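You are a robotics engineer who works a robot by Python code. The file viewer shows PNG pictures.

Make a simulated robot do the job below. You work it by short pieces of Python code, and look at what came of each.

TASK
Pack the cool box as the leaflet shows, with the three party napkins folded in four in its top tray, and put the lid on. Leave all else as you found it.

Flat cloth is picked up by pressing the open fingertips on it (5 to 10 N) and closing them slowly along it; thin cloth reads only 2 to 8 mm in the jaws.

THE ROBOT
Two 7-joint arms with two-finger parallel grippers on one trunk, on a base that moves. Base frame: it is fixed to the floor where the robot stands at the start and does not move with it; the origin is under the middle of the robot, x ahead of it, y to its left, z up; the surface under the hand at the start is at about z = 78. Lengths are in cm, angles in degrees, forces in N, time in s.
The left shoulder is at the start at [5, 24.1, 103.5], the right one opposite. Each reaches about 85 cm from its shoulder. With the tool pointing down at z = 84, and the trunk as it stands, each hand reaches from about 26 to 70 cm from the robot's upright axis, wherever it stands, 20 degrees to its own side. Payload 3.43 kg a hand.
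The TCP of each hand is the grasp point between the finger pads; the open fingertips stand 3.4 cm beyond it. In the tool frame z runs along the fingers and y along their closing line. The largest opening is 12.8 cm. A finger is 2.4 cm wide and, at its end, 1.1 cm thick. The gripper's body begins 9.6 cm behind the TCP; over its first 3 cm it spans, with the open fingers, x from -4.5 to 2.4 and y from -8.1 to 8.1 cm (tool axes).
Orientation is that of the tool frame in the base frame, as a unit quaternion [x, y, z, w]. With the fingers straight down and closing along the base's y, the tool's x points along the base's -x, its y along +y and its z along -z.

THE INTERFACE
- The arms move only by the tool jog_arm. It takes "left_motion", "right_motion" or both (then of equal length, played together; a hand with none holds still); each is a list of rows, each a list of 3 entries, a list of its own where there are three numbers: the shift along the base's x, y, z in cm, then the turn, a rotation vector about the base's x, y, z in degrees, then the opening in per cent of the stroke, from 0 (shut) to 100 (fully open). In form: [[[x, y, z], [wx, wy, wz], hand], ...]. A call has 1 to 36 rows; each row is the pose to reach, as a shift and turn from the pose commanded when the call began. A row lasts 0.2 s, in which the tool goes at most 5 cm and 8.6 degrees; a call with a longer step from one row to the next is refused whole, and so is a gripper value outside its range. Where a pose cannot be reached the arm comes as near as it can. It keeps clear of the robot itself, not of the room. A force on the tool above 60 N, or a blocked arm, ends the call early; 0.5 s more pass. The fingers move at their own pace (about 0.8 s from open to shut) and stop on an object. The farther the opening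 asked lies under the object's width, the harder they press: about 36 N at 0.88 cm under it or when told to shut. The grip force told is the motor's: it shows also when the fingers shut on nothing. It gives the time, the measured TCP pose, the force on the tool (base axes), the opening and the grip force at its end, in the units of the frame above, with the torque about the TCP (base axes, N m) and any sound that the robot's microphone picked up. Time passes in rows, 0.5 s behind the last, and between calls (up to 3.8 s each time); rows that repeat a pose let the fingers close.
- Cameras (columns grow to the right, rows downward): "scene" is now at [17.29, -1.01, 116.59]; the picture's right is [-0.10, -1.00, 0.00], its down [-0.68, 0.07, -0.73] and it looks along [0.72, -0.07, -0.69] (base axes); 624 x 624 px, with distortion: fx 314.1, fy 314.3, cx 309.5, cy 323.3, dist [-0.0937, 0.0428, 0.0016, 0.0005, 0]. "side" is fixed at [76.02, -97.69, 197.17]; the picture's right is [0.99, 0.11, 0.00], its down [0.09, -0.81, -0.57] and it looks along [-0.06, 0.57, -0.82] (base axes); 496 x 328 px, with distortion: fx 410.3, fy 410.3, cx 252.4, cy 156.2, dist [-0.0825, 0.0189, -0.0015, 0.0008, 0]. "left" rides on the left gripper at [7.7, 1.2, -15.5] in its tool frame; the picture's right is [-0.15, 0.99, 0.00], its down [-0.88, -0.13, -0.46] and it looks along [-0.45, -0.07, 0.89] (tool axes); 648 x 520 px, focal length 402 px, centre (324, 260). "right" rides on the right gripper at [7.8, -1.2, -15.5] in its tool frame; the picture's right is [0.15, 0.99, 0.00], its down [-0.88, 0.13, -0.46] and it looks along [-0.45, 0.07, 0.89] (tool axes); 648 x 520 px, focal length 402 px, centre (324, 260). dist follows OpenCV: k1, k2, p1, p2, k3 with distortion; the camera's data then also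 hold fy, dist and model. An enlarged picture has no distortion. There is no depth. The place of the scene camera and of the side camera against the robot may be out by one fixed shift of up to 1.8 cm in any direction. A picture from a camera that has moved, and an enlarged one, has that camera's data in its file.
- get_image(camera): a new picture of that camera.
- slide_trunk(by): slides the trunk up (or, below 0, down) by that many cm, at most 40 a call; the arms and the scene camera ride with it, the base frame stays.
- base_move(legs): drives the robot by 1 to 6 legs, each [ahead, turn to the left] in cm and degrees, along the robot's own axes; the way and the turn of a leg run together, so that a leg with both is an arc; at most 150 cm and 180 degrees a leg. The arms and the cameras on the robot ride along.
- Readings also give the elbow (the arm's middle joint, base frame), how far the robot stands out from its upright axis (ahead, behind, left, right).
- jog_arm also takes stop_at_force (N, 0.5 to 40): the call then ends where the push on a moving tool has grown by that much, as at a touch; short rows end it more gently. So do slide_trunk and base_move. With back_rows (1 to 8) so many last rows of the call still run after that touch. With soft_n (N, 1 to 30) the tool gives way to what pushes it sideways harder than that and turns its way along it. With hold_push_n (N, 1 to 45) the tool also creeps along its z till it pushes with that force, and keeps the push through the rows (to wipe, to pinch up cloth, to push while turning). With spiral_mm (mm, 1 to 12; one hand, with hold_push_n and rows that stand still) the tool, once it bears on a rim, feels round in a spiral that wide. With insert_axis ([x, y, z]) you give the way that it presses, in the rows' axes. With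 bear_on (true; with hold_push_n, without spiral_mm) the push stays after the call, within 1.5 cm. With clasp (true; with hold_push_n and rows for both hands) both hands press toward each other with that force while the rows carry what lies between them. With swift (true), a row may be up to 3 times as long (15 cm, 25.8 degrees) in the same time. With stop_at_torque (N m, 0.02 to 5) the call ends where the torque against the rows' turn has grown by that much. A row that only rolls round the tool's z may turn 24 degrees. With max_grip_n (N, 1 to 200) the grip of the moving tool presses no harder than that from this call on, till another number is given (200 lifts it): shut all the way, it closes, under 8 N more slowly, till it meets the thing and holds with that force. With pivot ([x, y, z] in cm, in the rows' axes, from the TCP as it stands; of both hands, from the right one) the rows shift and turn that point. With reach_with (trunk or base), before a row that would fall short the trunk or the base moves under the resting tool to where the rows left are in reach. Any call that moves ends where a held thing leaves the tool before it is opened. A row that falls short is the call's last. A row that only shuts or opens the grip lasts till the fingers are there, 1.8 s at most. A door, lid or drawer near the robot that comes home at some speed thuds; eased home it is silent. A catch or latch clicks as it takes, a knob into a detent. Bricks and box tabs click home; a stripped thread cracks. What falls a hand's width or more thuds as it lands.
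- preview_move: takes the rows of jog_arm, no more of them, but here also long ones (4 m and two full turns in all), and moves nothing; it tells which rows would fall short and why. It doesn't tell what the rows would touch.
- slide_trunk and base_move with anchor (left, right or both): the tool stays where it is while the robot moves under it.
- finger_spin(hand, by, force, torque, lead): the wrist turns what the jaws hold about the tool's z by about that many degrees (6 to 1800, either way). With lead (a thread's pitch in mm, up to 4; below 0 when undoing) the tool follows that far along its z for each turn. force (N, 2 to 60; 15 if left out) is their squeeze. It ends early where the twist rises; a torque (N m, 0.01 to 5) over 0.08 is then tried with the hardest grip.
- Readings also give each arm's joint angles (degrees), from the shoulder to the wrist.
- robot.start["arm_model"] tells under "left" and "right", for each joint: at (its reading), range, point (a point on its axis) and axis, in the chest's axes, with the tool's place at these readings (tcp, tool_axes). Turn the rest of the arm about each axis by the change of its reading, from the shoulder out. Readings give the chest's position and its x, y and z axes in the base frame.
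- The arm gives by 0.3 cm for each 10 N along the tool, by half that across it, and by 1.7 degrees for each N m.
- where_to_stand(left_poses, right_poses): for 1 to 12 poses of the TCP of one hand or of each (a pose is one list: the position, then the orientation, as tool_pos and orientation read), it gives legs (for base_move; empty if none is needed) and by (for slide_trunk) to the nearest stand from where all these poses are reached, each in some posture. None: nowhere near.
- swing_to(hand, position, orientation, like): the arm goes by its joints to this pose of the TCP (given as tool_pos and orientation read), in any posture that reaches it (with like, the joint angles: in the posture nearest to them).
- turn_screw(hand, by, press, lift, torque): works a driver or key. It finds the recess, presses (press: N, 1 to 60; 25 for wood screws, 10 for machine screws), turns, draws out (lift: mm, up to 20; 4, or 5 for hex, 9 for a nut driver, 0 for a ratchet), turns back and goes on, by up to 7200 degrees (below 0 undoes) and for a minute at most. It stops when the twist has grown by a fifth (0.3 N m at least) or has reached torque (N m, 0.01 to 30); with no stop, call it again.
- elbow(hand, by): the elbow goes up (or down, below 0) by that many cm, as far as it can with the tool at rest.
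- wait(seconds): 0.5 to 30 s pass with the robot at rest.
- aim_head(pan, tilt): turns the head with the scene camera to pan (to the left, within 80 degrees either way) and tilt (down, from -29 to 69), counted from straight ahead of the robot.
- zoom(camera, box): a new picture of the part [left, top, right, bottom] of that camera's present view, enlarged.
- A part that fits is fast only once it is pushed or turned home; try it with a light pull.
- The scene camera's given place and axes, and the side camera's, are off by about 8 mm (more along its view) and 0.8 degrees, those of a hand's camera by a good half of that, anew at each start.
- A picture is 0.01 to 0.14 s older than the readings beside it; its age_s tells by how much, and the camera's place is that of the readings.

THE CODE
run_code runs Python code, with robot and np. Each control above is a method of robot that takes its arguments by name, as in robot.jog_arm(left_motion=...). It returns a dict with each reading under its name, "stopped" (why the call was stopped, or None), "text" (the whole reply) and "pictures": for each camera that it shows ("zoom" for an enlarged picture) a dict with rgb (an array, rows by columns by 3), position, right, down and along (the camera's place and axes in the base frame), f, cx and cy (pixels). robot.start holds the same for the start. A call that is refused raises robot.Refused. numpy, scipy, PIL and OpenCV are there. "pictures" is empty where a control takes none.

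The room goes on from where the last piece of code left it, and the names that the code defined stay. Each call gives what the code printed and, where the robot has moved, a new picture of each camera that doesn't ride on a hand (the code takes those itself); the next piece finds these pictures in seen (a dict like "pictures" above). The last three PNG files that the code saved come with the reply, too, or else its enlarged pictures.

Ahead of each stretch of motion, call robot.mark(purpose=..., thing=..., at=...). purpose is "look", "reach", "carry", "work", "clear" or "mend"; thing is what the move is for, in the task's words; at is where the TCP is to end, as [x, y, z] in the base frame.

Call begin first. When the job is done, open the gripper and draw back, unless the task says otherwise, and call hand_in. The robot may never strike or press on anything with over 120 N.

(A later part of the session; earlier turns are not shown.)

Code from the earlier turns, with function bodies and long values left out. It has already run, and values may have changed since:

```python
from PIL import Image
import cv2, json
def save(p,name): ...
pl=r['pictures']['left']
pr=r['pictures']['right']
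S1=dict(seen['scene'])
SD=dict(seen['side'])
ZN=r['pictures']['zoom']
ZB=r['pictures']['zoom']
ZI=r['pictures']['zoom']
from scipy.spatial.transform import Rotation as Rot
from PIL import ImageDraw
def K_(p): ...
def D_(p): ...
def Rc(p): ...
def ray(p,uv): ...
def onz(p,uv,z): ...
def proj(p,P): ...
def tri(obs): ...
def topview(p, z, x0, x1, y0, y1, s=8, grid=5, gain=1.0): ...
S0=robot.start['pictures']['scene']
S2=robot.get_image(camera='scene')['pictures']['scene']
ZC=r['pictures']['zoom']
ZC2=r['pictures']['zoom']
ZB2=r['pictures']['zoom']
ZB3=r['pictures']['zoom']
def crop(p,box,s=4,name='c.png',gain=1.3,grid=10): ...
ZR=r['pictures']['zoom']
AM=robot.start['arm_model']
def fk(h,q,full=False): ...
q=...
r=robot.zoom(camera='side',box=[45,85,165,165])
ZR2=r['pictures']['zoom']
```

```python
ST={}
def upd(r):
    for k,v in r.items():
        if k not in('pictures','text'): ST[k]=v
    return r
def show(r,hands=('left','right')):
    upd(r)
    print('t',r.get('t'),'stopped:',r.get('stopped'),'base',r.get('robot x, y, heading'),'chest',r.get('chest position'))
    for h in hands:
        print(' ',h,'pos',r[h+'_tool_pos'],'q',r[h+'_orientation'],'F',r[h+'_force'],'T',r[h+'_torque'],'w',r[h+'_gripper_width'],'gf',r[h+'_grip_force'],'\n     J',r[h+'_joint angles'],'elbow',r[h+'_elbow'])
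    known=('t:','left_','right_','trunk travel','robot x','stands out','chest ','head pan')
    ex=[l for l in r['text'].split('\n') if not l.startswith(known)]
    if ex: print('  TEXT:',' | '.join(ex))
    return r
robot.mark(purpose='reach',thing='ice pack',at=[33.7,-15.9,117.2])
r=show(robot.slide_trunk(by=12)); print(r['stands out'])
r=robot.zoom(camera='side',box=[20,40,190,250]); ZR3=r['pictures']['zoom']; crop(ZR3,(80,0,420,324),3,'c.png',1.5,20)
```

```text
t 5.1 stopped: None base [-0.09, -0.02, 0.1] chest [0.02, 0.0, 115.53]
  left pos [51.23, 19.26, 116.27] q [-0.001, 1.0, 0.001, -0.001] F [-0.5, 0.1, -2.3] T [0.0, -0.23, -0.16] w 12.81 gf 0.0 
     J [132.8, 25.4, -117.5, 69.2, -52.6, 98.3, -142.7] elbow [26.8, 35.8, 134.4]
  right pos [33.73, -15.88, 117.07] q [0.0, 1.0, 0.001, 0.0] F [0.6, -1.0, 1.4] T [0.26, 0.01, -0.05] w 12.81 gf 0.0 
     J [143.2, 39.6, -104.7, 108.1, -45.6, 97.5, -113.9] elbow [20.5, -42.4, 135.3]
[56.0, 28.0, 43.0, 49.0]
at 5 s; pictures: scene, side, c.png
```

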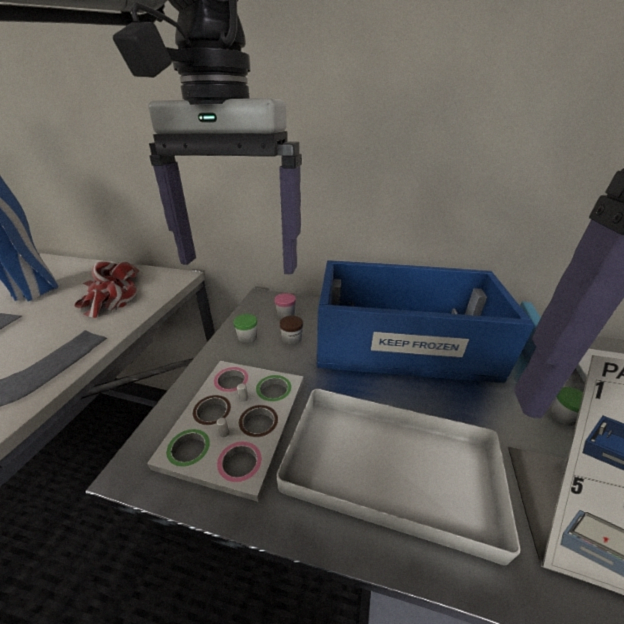

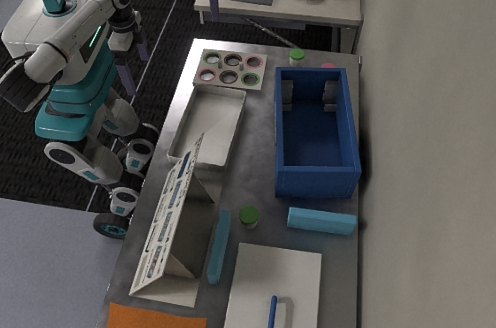

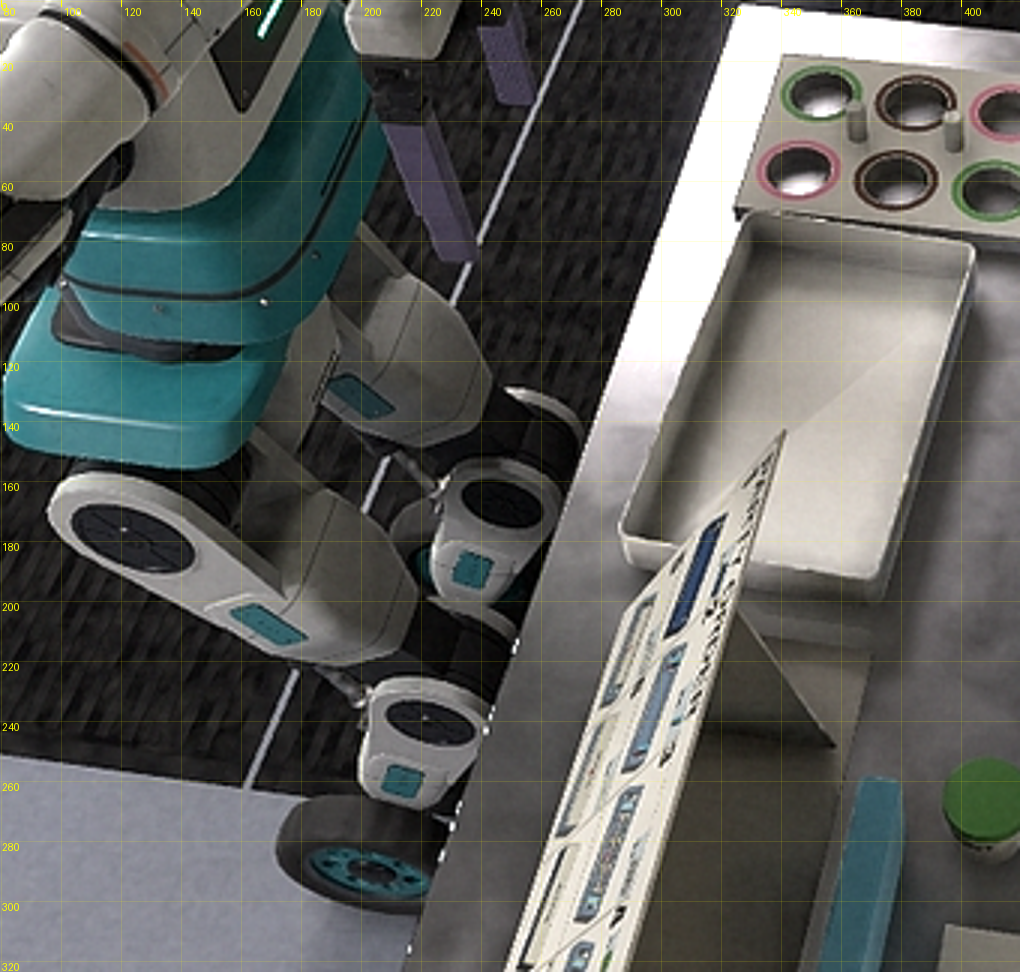

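```python
def shifted(p,d):
    q=dict(p);q['position']=np.array(p['position'])+np.array(d);return q
Z3=shifted(ZR3,[0,0,-12])
for n,a,b in [('screw',(215,102),(167,100)),('screw2',(234,85),(185,85)),('screw3',(177,105),(133,102)),('pelvis',(180,155),(150,155)),('hip',(142,178),(124,178))]:
    print(n,*tri([(ZR,a),(Z3,b)]))
for uv in [(150,155),(175,118),(163,145),(190,165),(212,180),(219,198),(223,238),(250,215)]:
    d=ray(ZR3,uv);o=np.array(ZR3['position'])
    print(uv,[ (o+d*(y-o[1])/d[1]).round(1).tolist() for y in (-22,-18,-14,-10,-6)])
LOG=[]
def snap(cam,name=None,box=None):
    r=robot.get_image(camera=cam) if box is None else robot.zoom(camera=cam,box=[int(b) for b in box])
    p=dict(r['pictures'][cam if box is None else 'zoom']); p['cam']=cam
    if cam in('left','right'):
        p['tp']=np.array(ST[cam+'_tool_pos']); p['tq']=np.array(ST[cam+'_orientation']); p['w']=ST[cam+'_gripper_width']
    p['base']=ST.get('robot x, y, heading'); p['head']=ST.get('head pan, tilt'); p['chest']=ST.get('chest position')
    p['id']=len(LOG); LOG.append(p)
    if name: save(p,name)
    return p
S3=snap('scene'); L1=snap('left','l.png'); R1=snap('right','r.png')
print(r.keys())
```

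```text
screw [ 10.92 -11.9   83.31] [0.05, 0.05]
screw2 [13.29 -6.91 83.15] [0.02, 0.02]
screw3 [  3.99 -13.94  83.96] [0.07, 0.07]
pelvis [-16.32   3.06  39.06] [1.38, 1.38]
hip [-21.26  -6.44  40.58] [2.46, 2.46]
(150, 155) [[8.0, -22.0, 87.8], [4.4, -18.0, 82.1], [0.8, -14.0, 76.3], [-2.8, -10.0, 70.5], [-6.4, -6.0, 64.7]]
(175, 118) [[18.4, -22.0, 101.8], [15.3, -18.0, 96.8], [12.3, -14.0, 91.8], [9.2, -10.0, 86.7], [6.2, -6.0, 81.7]]
(163, 145) [[12.4, -22.0, 92.1], [9.1, -18.0, 86.5], [5.7, -14.0, 81.0], [2.4, -10.0, 75.4], [-1.0, -6.0, 69.9]]
(190, 165) [[16.4, -22.0, 85.4], [13.3, -18.0, 79.5], [10.1, -14.0, 73.5], [7.0, -10.0, 67.6], [3.8, -6.0, 61.7]]
(212, 180) [[20.0, -22.0, 80.0], [17.1, -18.0, 73.8], [14.1, -14.0, 67.6], [11.2, -10.0, 61.4], [8.2, -6.0, 55.3]]
(219, 198) [[19.6, -22.0, 72.3], [16.7, -18.0, 65.7], [13.7, -14.0, 59.1], [10.7, -10.0, 52.5], [7.7, -6.0, 45.9]]
(223, 238) [[15.2, -22.0, 51.7], [12.0, -18.0, 44.1], [8.8, -14.0, 36.4], [5.6, -10.0, 28.7], [2.4, -6.0, 21.0]]
(250, 215) [[25.8, -22.0, 65.6], [23.2, -18.0, 58.6], [20.5, -14.0, 51.7], [17.9, -10.0, 44.7], [15.2, -6.0, 37.7]]
dict_keys(['stopped', 'text', '1.50 times; it has an f, cx and cy of its own', 'pictures'])
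at 5 s; pictures: l.png, r.png
```

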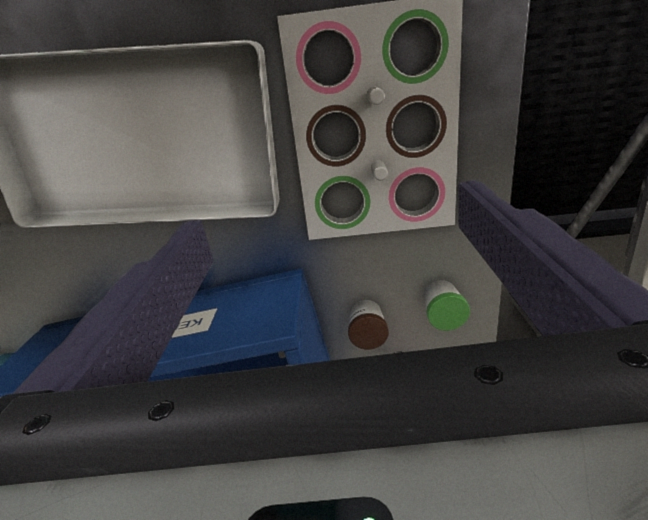

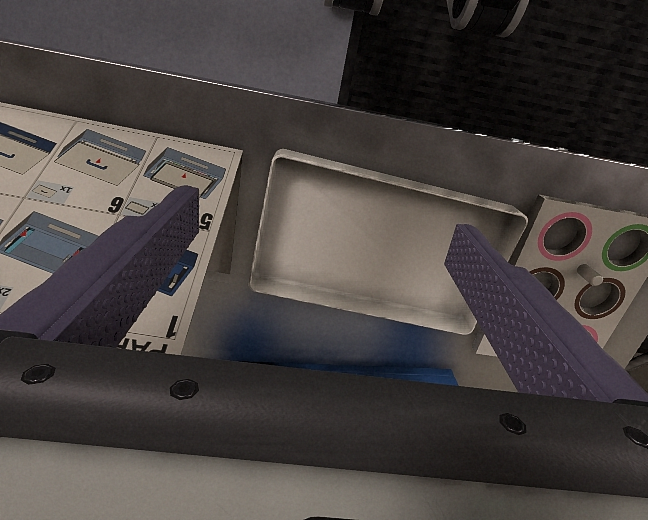

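```python
robot.mark(purpose='reach',thing='ice pack',at=[54.7,-15.9,117.1])
r=show(robot.base_move(legs=[[21,0]]))
S4=snap('scene'); L2=snap('left','l.png'); R2=snap('right','r.png')
```

```text
t 11.2 stopped: stopped in leg 1: the robot was blocked (the scanner: something stands in the base's way); the commanded pose is now the measured one base [20.52, -0.17, -0.2] chest [20.31, -0.03, 115.54]
  left pos [71.58, 19.04, 116.35] q [0.001, 1.0, 0.001, 0.0] F [-0.5, -1.2, -1.3] T [0.3, -0.23, 0.04] w 12.81 gf 0.2 
     J [132.8, 25.3, -117.4, 69.2, -52.5, 98.3, -142.8] elbow [47.2, 35.6, 134.4]
  right pos [53.98, -16.0, 117.15] q [0.001, 1.0, 0.001, 0.0] F [-0.4, -0.7, -0.4] T [-0.03, -0.03, -0.01] w 12.81 gf 0.0 
     J [143.2, 39.5, -104.7, 108.1, -45.6, 97.5, -113.9] elbow [40.6, -42.5, 135.4]
  TEXT: stops so far: 1 | stopped in leg 1: the robot was blocked (the scanner: something stands in the base's way); the commanded pose is now the measured one
at 11 s; pictures: scene, side, l.png, r.png
```

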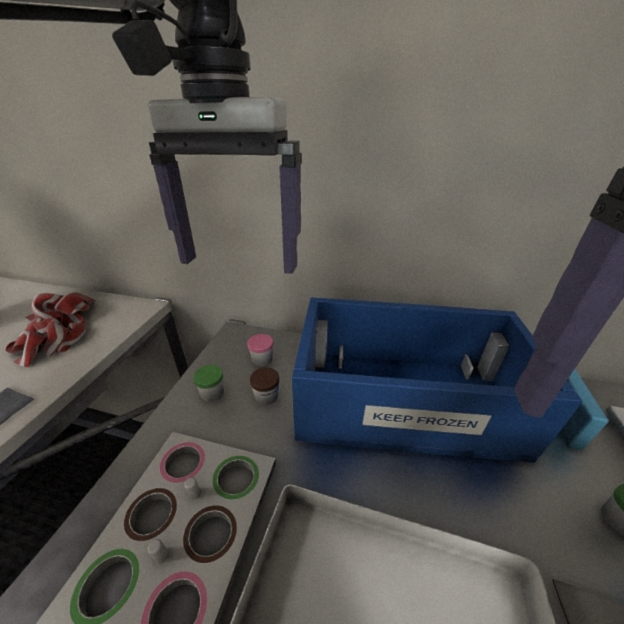

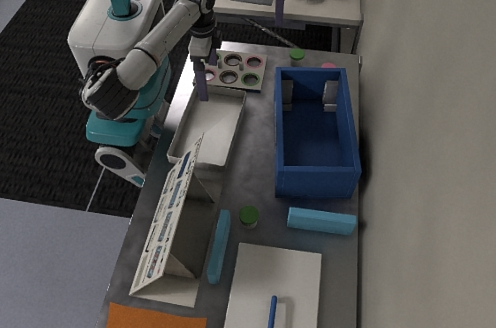

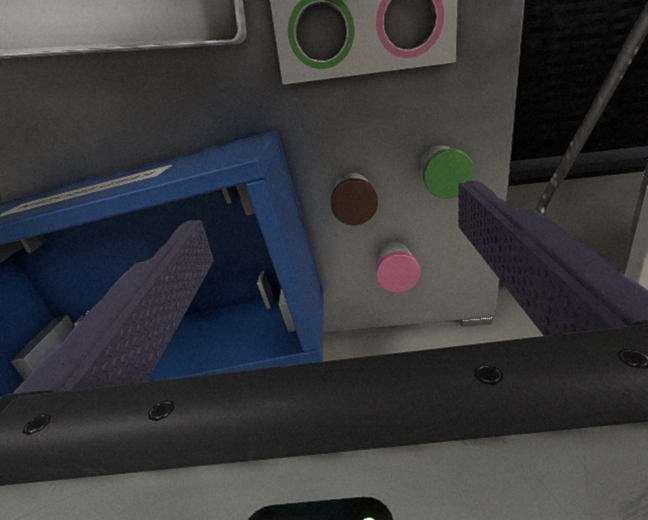

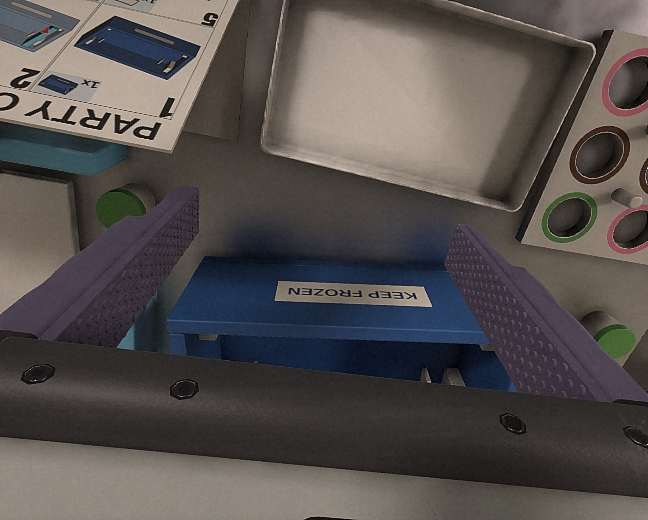

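```python
ZB4=snap('scene','z1.png',[280,240,580,540])
ZH4=snap('scene',None,[50,400,290,624])
ZC4=snap('scene',None,[180,310,300,430])
ZL2=snap('left',None,[150,110,400,370])
robot.mark(purpose='look',thing='cups',at=[54,-16,117.1])
r=show(robot.aim_head(pan=-50,tilt=40),())
S5=snap('scene')
```

```text
t 12.9 stopped: None base [20.52, -0.17, -0.2] chest [20.31, -0.03, 115.54]
  TEXT: stops so far: 1
at 13 s; pictures: scene, side, z1.png
```

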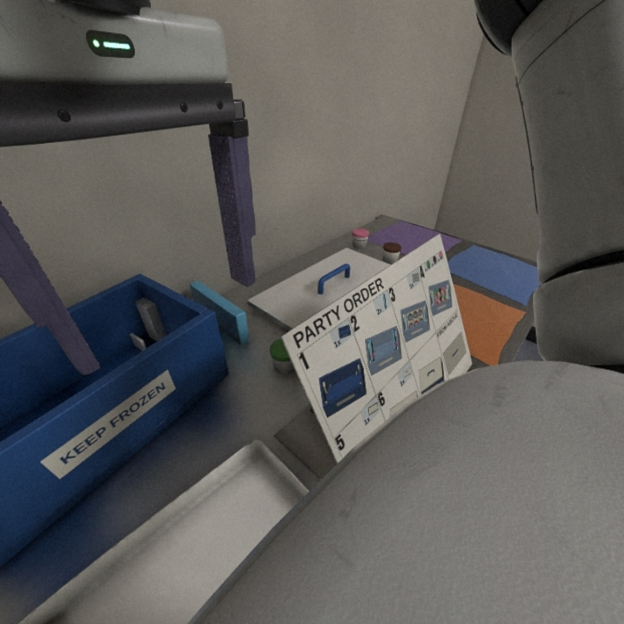

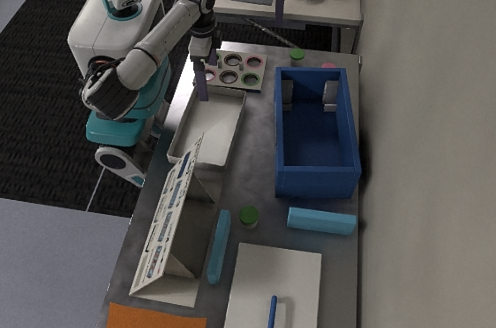

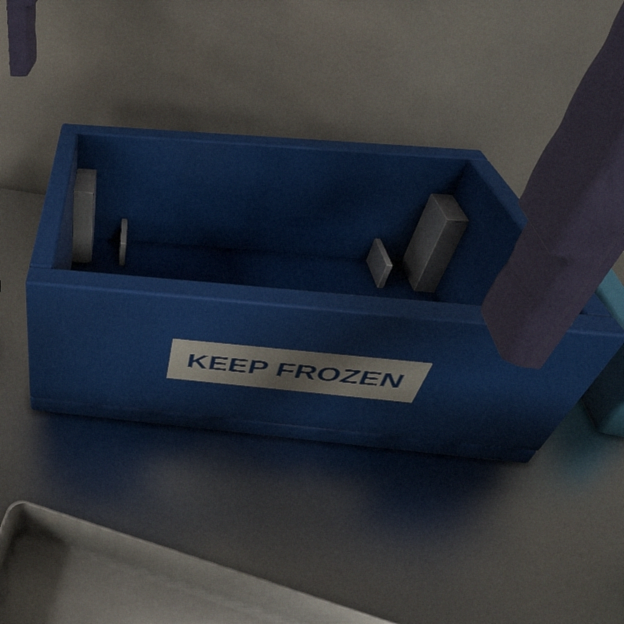

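```python
ZE=snap('scene','z1.png',[320,190,440,310])
ZLid=snap('scene','z2.png',[180,215,400,435])
ZNap=snap('scene',None,[350,200,560,410])
topview(S5,78,20,110,-140,-20,s=8,gain=1.4).save('t1.png')
print(onz(S5,(360,233),83.8),onz(S5,(392,247),83.8))
```

```text
[ 86.92 -98.53  83.8 ] [ 73.19 -96.17  83.8 ]
at 13 s; pictures: z1.png, z2.png, t1.png
```

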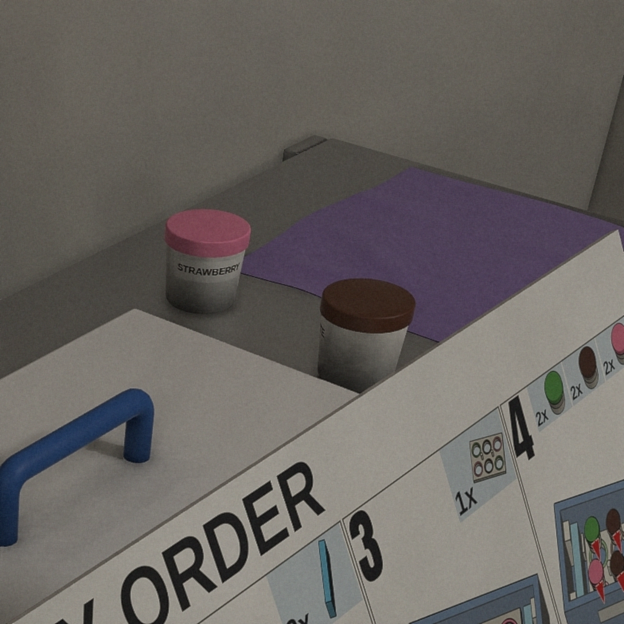

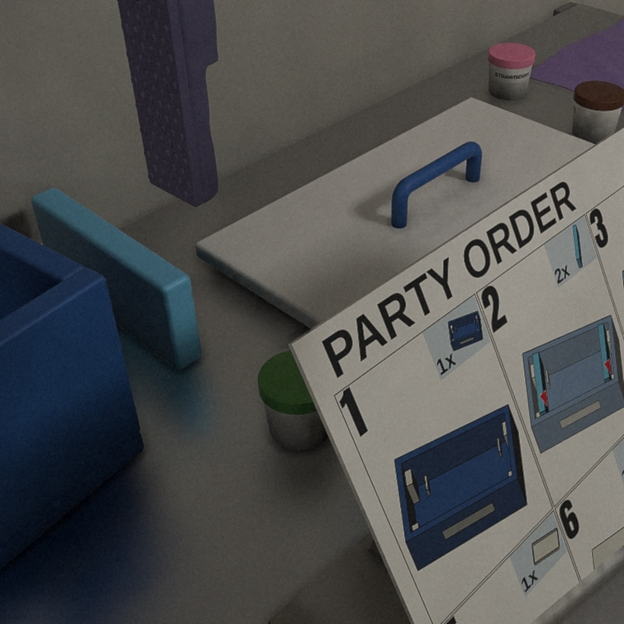

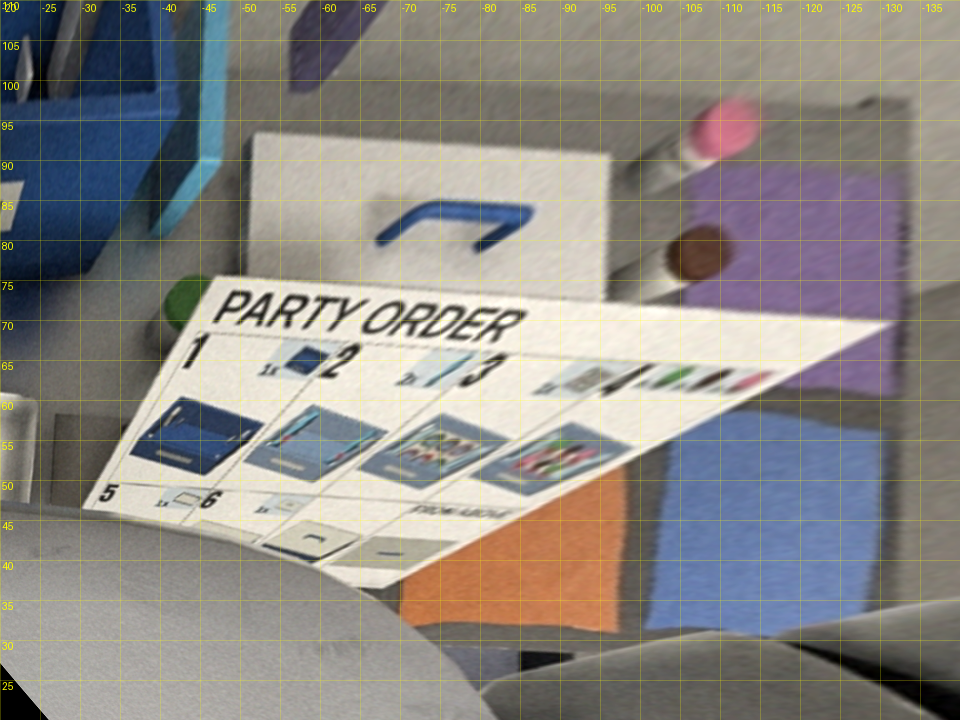

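```python
def Rq(q): return Rot.from_quat(q).as_matrix()
def tool2base(p,X): return np.atleast_2d(X)@Rq(p['tq']).T+p['tp']
def mark_pts(I,p,P,s=1,off=(0,0),col=(255,0,0),r=2,lab=None):
    d=ImageDraw.Draw(I)
    for i,(u,v) in enumerate(proj(p,P)):
        X=(u-off[0]+.5)*s-.5;Y=(v-off[1]+.5)*s-.5
        d.ellipse([X-r,Y-r,X+r,Y+r],outline=col)
        if lab: d.text((X+3,Y+3),str(lab[i]),fill=col)
def hcat(Is):
    W=sum(i.size[0] for i in Is);H=max(i.size[1] for i in Is);O=Image.new('RGB',(W,H));x=0
    for i in Is:O.paste(i,(x,0));x+=i.size[0]
    return O
def vcat(Is):
    W=max(i.size[0] for i in Is);H=sum(i.size[1] for i in Is);O=Image.new('RGB',(W,H));y=0
    for i in Is:O.paste(i,(0,y));y+=i.size[1]
    return O
FT={}
for cam,boxes in (('left',[(140,200,248,287),(430,165,538,252)]),('right',[(130,170,238,257),(415,208,523,295)])):
    Is=[]
    for j,b in enumerate(boxes):
        p=snap(cam,None,b);FT[cam,j]=p
        I=crop(p,(0,0,p['rgb'].shape[1],p['rgb'].shape[0]),1,None,1.8,50)
        w=p['w']/2*(1 if j else -1)
        mark_pts(I,p,tool2base(p,[[1.2,w,3.4],[-1.2,w,3.4],[1.2,w+np.sign(w)*1.1,3.4],[1.2,w,0],[-1.2,w,0]]))
        Is.append(I);print(p['f'],p['cx'],p['cy'],p['rgb'].shape)
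    hcat(Is).save(cam+'_ft.png')
```

```text
2402.5 1101.0 358.6 (520, 648, 3)
2402.5 -632.3 567.8 (520, 648, 3)
2402.5 1160.8 537.9 (520, 648, 3)
2402.5 -542.7 310.8 (520, 648, 3)
at 13 s; pictures: left_ft.png, right_ft.png
```

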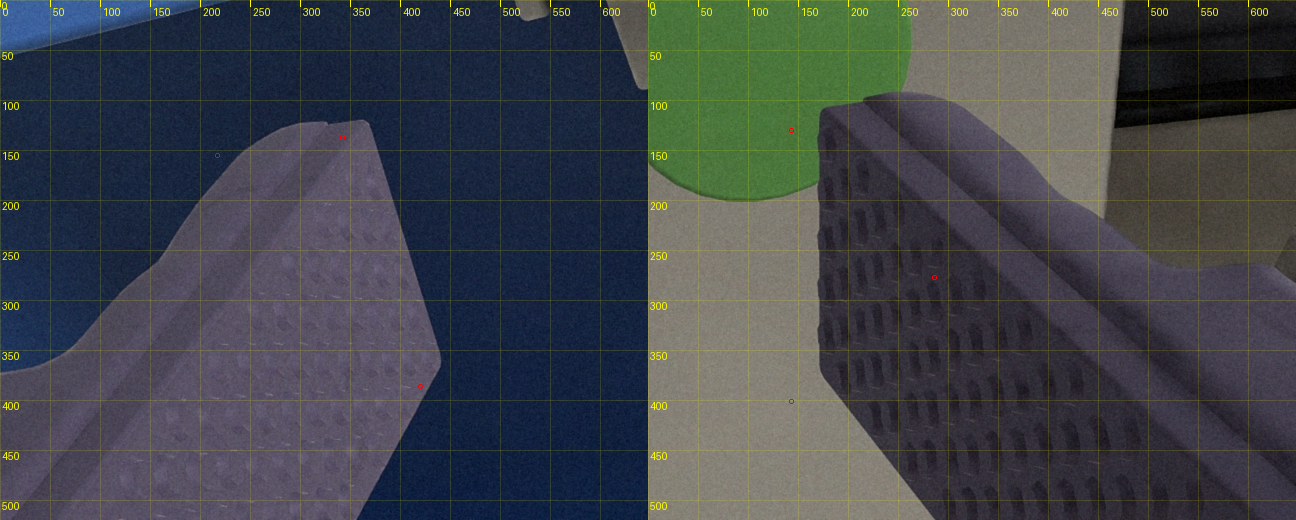

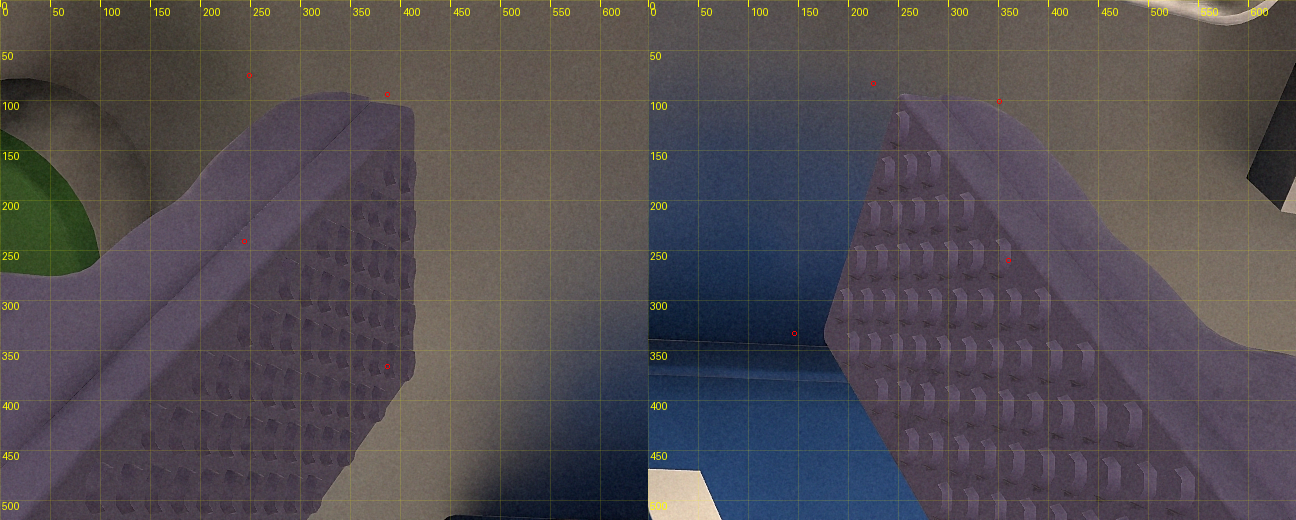

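```python
from scipy.optimize import least_squares
st=robot.start
def tag(p,cam,tp=None,tq=None,base=None,head=None):
    p['cam']=cam
    if tp is not None: p['tp']=np.array(tp);p['tq']=np.array(tq)
    return p
tag(pl,'left',st['left_tool_pos'],st['left_orientation']);tag(pr,'right',st['right_tool_pos'],st['right_orientation'])
S0=dict(S0)
for p in (S0,S1,S2,ZN,ZC,ZB2): tag(p,'scene')
for p in (SD,ZB,ZI,ZC2,ZB3,ZR,ZR2,ZR3): tag(p,'side')
def sample(p,P):
    uv=proj(p,P.reshape(-1,3)).astype(np.float32).reshape(P.shape[0],P.shape[1],2)
    im=cv2.remap(p['rgb'].astype(np.float32),uv[...,0],uv[...,1],cv2.INTER_LINEAR,borderValue=(np.nan,)*3)
    return im
def fit_circle(p,c,r,z,tol=0.5,search=1.8,sign=None):
    th=np.linspace(0,2*np.pi,90,endpoint=False); U=np.c_[np.cos(th),np.sin(th)]
    c=np.array(c[:2],float)
    def prof(c,rs):
        P=np.concatenate([c+U[:,None,:]*rs[None,:,None],np.full((len(th),len(rs),1),z)],2)
        return sample(p,P)
    def chroma(im):
        s=im.sum(-1,keepdims=True)+15; n=im/s; return np.linalg.norm(n-n.mean(-1,keepdims=True),axis=-1)
    best=None
    for dx in np.arange(-search,search+.01,0.2):
        for dy in np.arange(-search,search+.01,0.2):
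            ch=chroma(prof(c+[dx,dy],np.array([r-0.3,r+0.3])))
            sc=np.nansum(np.clip(ch[:,0]-ch[:,1],-.1,.1))
            if best is None or sc>best[0]:best=(sc,c+[dx,dy])
    c=best[1]; rr=r
    for it in range(2):
        rs=np.arange(rr-tol,rr+tol,0.03); im=prof(c,rs)
        im=cv2.GaussianBlur(im,(5,1),1.2)
        g=np.linalg.norm(np.gradient(im,axis=1),axis=2); ch=np.gradient(chroma(im),axis=1); g=np.nan_to_num(g*(ch<0))
        k=g.argmax(1); ok=(g.max(1)>0.3*np.median(g.max(1)))&(k>0)&(k<len(rs)-1)
        pts=c+U[ok]*rs[k[ok],None]
        s=least_squares(lambda v:np.linalg.norm(pts-v[:2],axis=1)-v[2],[*c,rr],loss='cauchy',f_scale=0.06)
        c=s.x[:2];rr=s.x[2]
    return np.array([*c,z]),rr,float(np.mean(np.abs(s.fun)<0.1)*ok.mean())
topview(L1,80.3,35,72,8,42,s=14,gain=1.3).save('a.png')
OBS=[]  # (name, picture, uv, sigma px)
ring0={'r0':(44.9,29.9),'r1':(53.3,29.7),'r2':(61.8,29.3),'r3':(44.6,19.9),'r4':(53.0,19.7),'r5':(61.5,19.4)}
for nm,p,use in [('pl',pl,[0,1,3,4,5]),('L1',L1,range(6)),('L2',L2,[5]),('R1',R1,[3]),('R2',R2,[4,5]),('S0',S0,range(6)),('S2',S2,range(6)),('S3',S3,range(6)),('S4',S4,[0,1,2,4,5]),('ZH4',ZH4,[0,1,2,4,5]),('ZB',ZB,range(6))]:
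    for i in use:
        c,rr,q=fit_circle(p,ring0['r%d'%i],3.65,80.3)
        print(nm,i,c,round(rr,2),round(q,2))
        if q>0.6: OBS.append(('r%d'%i,p,proj(p,c)[0],0.5*max(1,p['f']/600)))
```

```text
pl 0 [44.18 30.54 80.3 ] 3.72 0.83
pl 1 [52.86 30.26 80.3 ] 3.71 1.0
pl 3 [43.87 20.69 80.3 ] 3.71 1.0
pl 4 [52.52 20.4  80.3 ] 3.71 1.0
pl 5 [61.22 20.12 80.3 ] 3.73 1.0
L1 0 [44.28 30.6  80.3 ] 3.73 1.0
L1 1 [52.99 30.33 80.3 ] 3.72 1.0
L1 2 [61.72 30.05 80.3 ] 3.74 1.0
L1 3 [43.96 20.71 80.3 ] 3.72 1.0
L1 4 [52.66 20.42 80.3 ] 3.71 1.0
L1 5 [61.37 20.14 80.3 ] 3.73 1.0
L2 5 [61.57 20.1  80.3 ] 3.72 0.79
R1 3 [43.86 20.23 80.3 ] 3.75 1.0
R2 4 [52.76 19.82 80.3 ] 3.74 1.0
R2 5 [61.47 19.56 80.3 ] 3.74 1.0
S0 0 [44.51 30.07 80.3 ] 3.75 1.0
S0 1 [53.16 29.58 80.3 ] 3.73 0.82
S0 2 [61.78 29.11 80.3 ] 3.72 0.77
S0 3 [44.04 20.1  80.3 ] 3.75 0.99
S0 4 [52.69 19.64 80.3 ] 3.72 0.97
S0 5 [61.28 19.2  80.3 ] 3.71 0.86
S2 0 [44.13 29.85 80.3 ] 3.73 0.94
S2 1 [52.76 29.38 80.3 ] 3.7 0.87
S2 2 [61.32 28.95 80.3 ] 3.69 0.8
S2 3 [43.68 19.92 80.3 ] 3.74 0.98
S2 4 [52.31 19.5  80.3 ] 3.69 0.96
S2 5 [60.88 19.07 80.3 ] 3.68 0.93
S3 0 [44.03 29.94 80.3 ] 3.74 0.99
S3 1 [52.68 29.49 80.3 ] 3.7 0.88
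S3 2 [61.29 29.05 80.3 ] 3.72 0.76
S3 3 [43.56 19.99 80.3 ] 3.74 1.0
S3 4 [52.23 19.56 80.3 ] 3.7 0.98
S3 5 [60.87 19.18 80.3 ] 3.7 0.94
S4 0 [44.15 30.23 80.3 ] 3.78 0.87
S4 1 [52.92 29.78 80.3 ] 3.75 1.0
S4 2 [61.64 29.33 80.3 ] 3.74 0.94
S4 4 [52.48 19.81 80.3 ] 3.75 1.0
S4 5 [61.2  19.38 80.3 ] 3.74 1.0
ZH4 0 [44.14 30.18 80.3 ] 3.78 1.0
ZH4 1 [52.89 29.73 80.3 ] 3.76 1.0
ZH4 2 [61.61 29.27 80.3 ] 3.75 0.97
ZH4 4 [52.45 19.76 80.3 ] 3.76 1.0
ZH4 5 [61.16 19.33 80.3 ] 3.75 1.0
ZB 0 [44.15 31.71 80.3 ] 3.84 0.76
ZB 1 [53.07 31.38 80.3 ] 3.84 0.81
ZB 2 [61.99 31.06 80.3 ] 3.84 0.91
ZB 3 [43.83 21.47 80.3 ] 3.82 0.88
ZB 4 [52.74 21.16 80.3 ] 3.84 0.96
ZB 5 [61.64 20.84 80.3 ] 3.83 0.93
at 13 s; pictures: a.png
```

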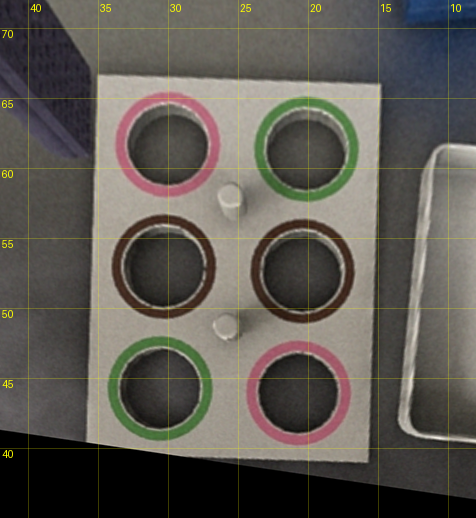

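```python
cup0={'g1':(79.4,33.0),'b1':(81.0,21.5),'p1':(93,28.3),'g2':(68,-39.5)}
for nm,p,use in [('L1',L1,['g1','b1']),('L2',L2,['g1','b1','p1']),('R2',R2,['g2','g1']),('ZC4',ZC4,['g1','b1','p1']),('ZC',ZC,['g1','b1']),('ZC2',ZC2,['g1']),('ZI',ZI,['g2']),('S3',S3,['g1','b1','p1'])]:
    for k in use:
        c,rr,q=fit_circle(p,cup0[k],2.85,83.8,tol=0.35,search=2.4); print(nm,k,c,round(rr,2),round(q,2))
ZR2a=snap('right',None,[0,0,260,208]); ZR2b=snap('right',None,[150,200,510,420])
# label corners
lab=np.array([[72.9,0.2,90.2],[74.4,-19.3,90.2],[74.4,-19.3,85],[72.9,0.2,85]])
def patches(ps,P,h=18,s=5,name='c.png',gain=1.6):
    rows=[]
    for p in ps:
        Is=[]
        for uv in (proj(p,P) if not isinstance(P,dict) else P[id(p)]):
            u,v=int(round(uv[0])),int(round(uv[1]))
            Is.append(crop(p,(u-h,v-h,u+h,v+h),s,None,gain,10))
        rows.append(hcat(Is))
    vcat(rows).save(name)
labuv={id(ZB4):[(172,339),(432,363),(416,402),(167,378)],id(ZB2):[(166,321),(411,335),(394,386),(161,370)],id(R2):[(432,306),(274,300),(278,281),(424,286)],id(S5):[(41,462),(168,371),(175,391),(56,478)],id(S0):[(275,227),(376,219),(373,242),(278,251)]}
for p in (ZB4,ZB2,R2,S5,S0):
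    g=cv2.cvtColor(p['rgb'],cv2.COLOR_RGB2GRAY)
    c=cv2.cornerSubPix(g,np.array(labuv[id(p)],np.float32)[:,None],(4,4),(-1,-1),(3,50,1e-3))[:,0]
    print(c.round(1).tolist()); labuv[id(p)]=c
patches([ZB4,ZB2,R2,S5,S0],labuv)
```

```text
L1 g1 [78.5  33.08 83.8 ] 3.2 0.68
L1 b1 [80.47 21.42 83.8 ] 3.16 0.48
L2 g1 [78.82 33.04 83.8 ] 3.04 0.58
L2 b1 [80.65 21.37 83.8 ] 3.04 0.88
L2 p1 [91.63 26.21 83.8 ] 3.0 0.8
R2 g2 [ 68.06 -40.12  83.8 ] 3.26 0.53
R2 g1 [78.2  31.65 83.8 ] 2.83 0.42
ZC4 g1 [78.69 32.11 83.8 ] 2.93 0.83
ZC4 b1 [80.36 20.31 83.8 ] 2.95 0.66
ZC4 p1 [90.78 25.8  83.8 ] 2.87 0.3
ZC g1 [78.01 31.57 83.8 ] 2.87 0.69
ZC b1 [79.58 19.92 83.8 ] 2.91 0.61
ZC2 g1 [79.46 33.05 83.8 ] 3.01 0.59
ZI g2 [ 68.42 -40.93  83.8 ] 3.16 0.67
S3 g1 [77.36 31.5  83.8 ] 3.14 0.48
S3 b1 [78.76 19.83 83.8 ] 2.92 0.53
S3 p1 [91.17 25.43 83.8 ] 2.84 0.56
Traceback (most recent call last):
  File "code18", line 21, in <module>
    c=cv2.cornerSubPix(g,np.array(labuv[id(p)],np.float32)[:,None],(4,4),(-1,-1),(3,50,1e-3))[:,0]
      ~~~~~~~~~~~~~~~~^^^^^^^^^^^^^^^^^^^^^^^^^^^^^^^^^^^^^^^^^^^^^^^^^^^^^^^^^^^^^^^^^^^^^^^
cv2.error: OpenCV(4.12.0) :-1: error: (-5:Bad argument) in function 'cornerSubPix'
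> Overload resolution failed:
>  - Layout of the output array corners is incompatible with cv::Mat
>  - Expected Ptr<cv::UMat> for argument 'corners'
at 13 s; pictures: 057_zoom.png, 058_zoom.png
```

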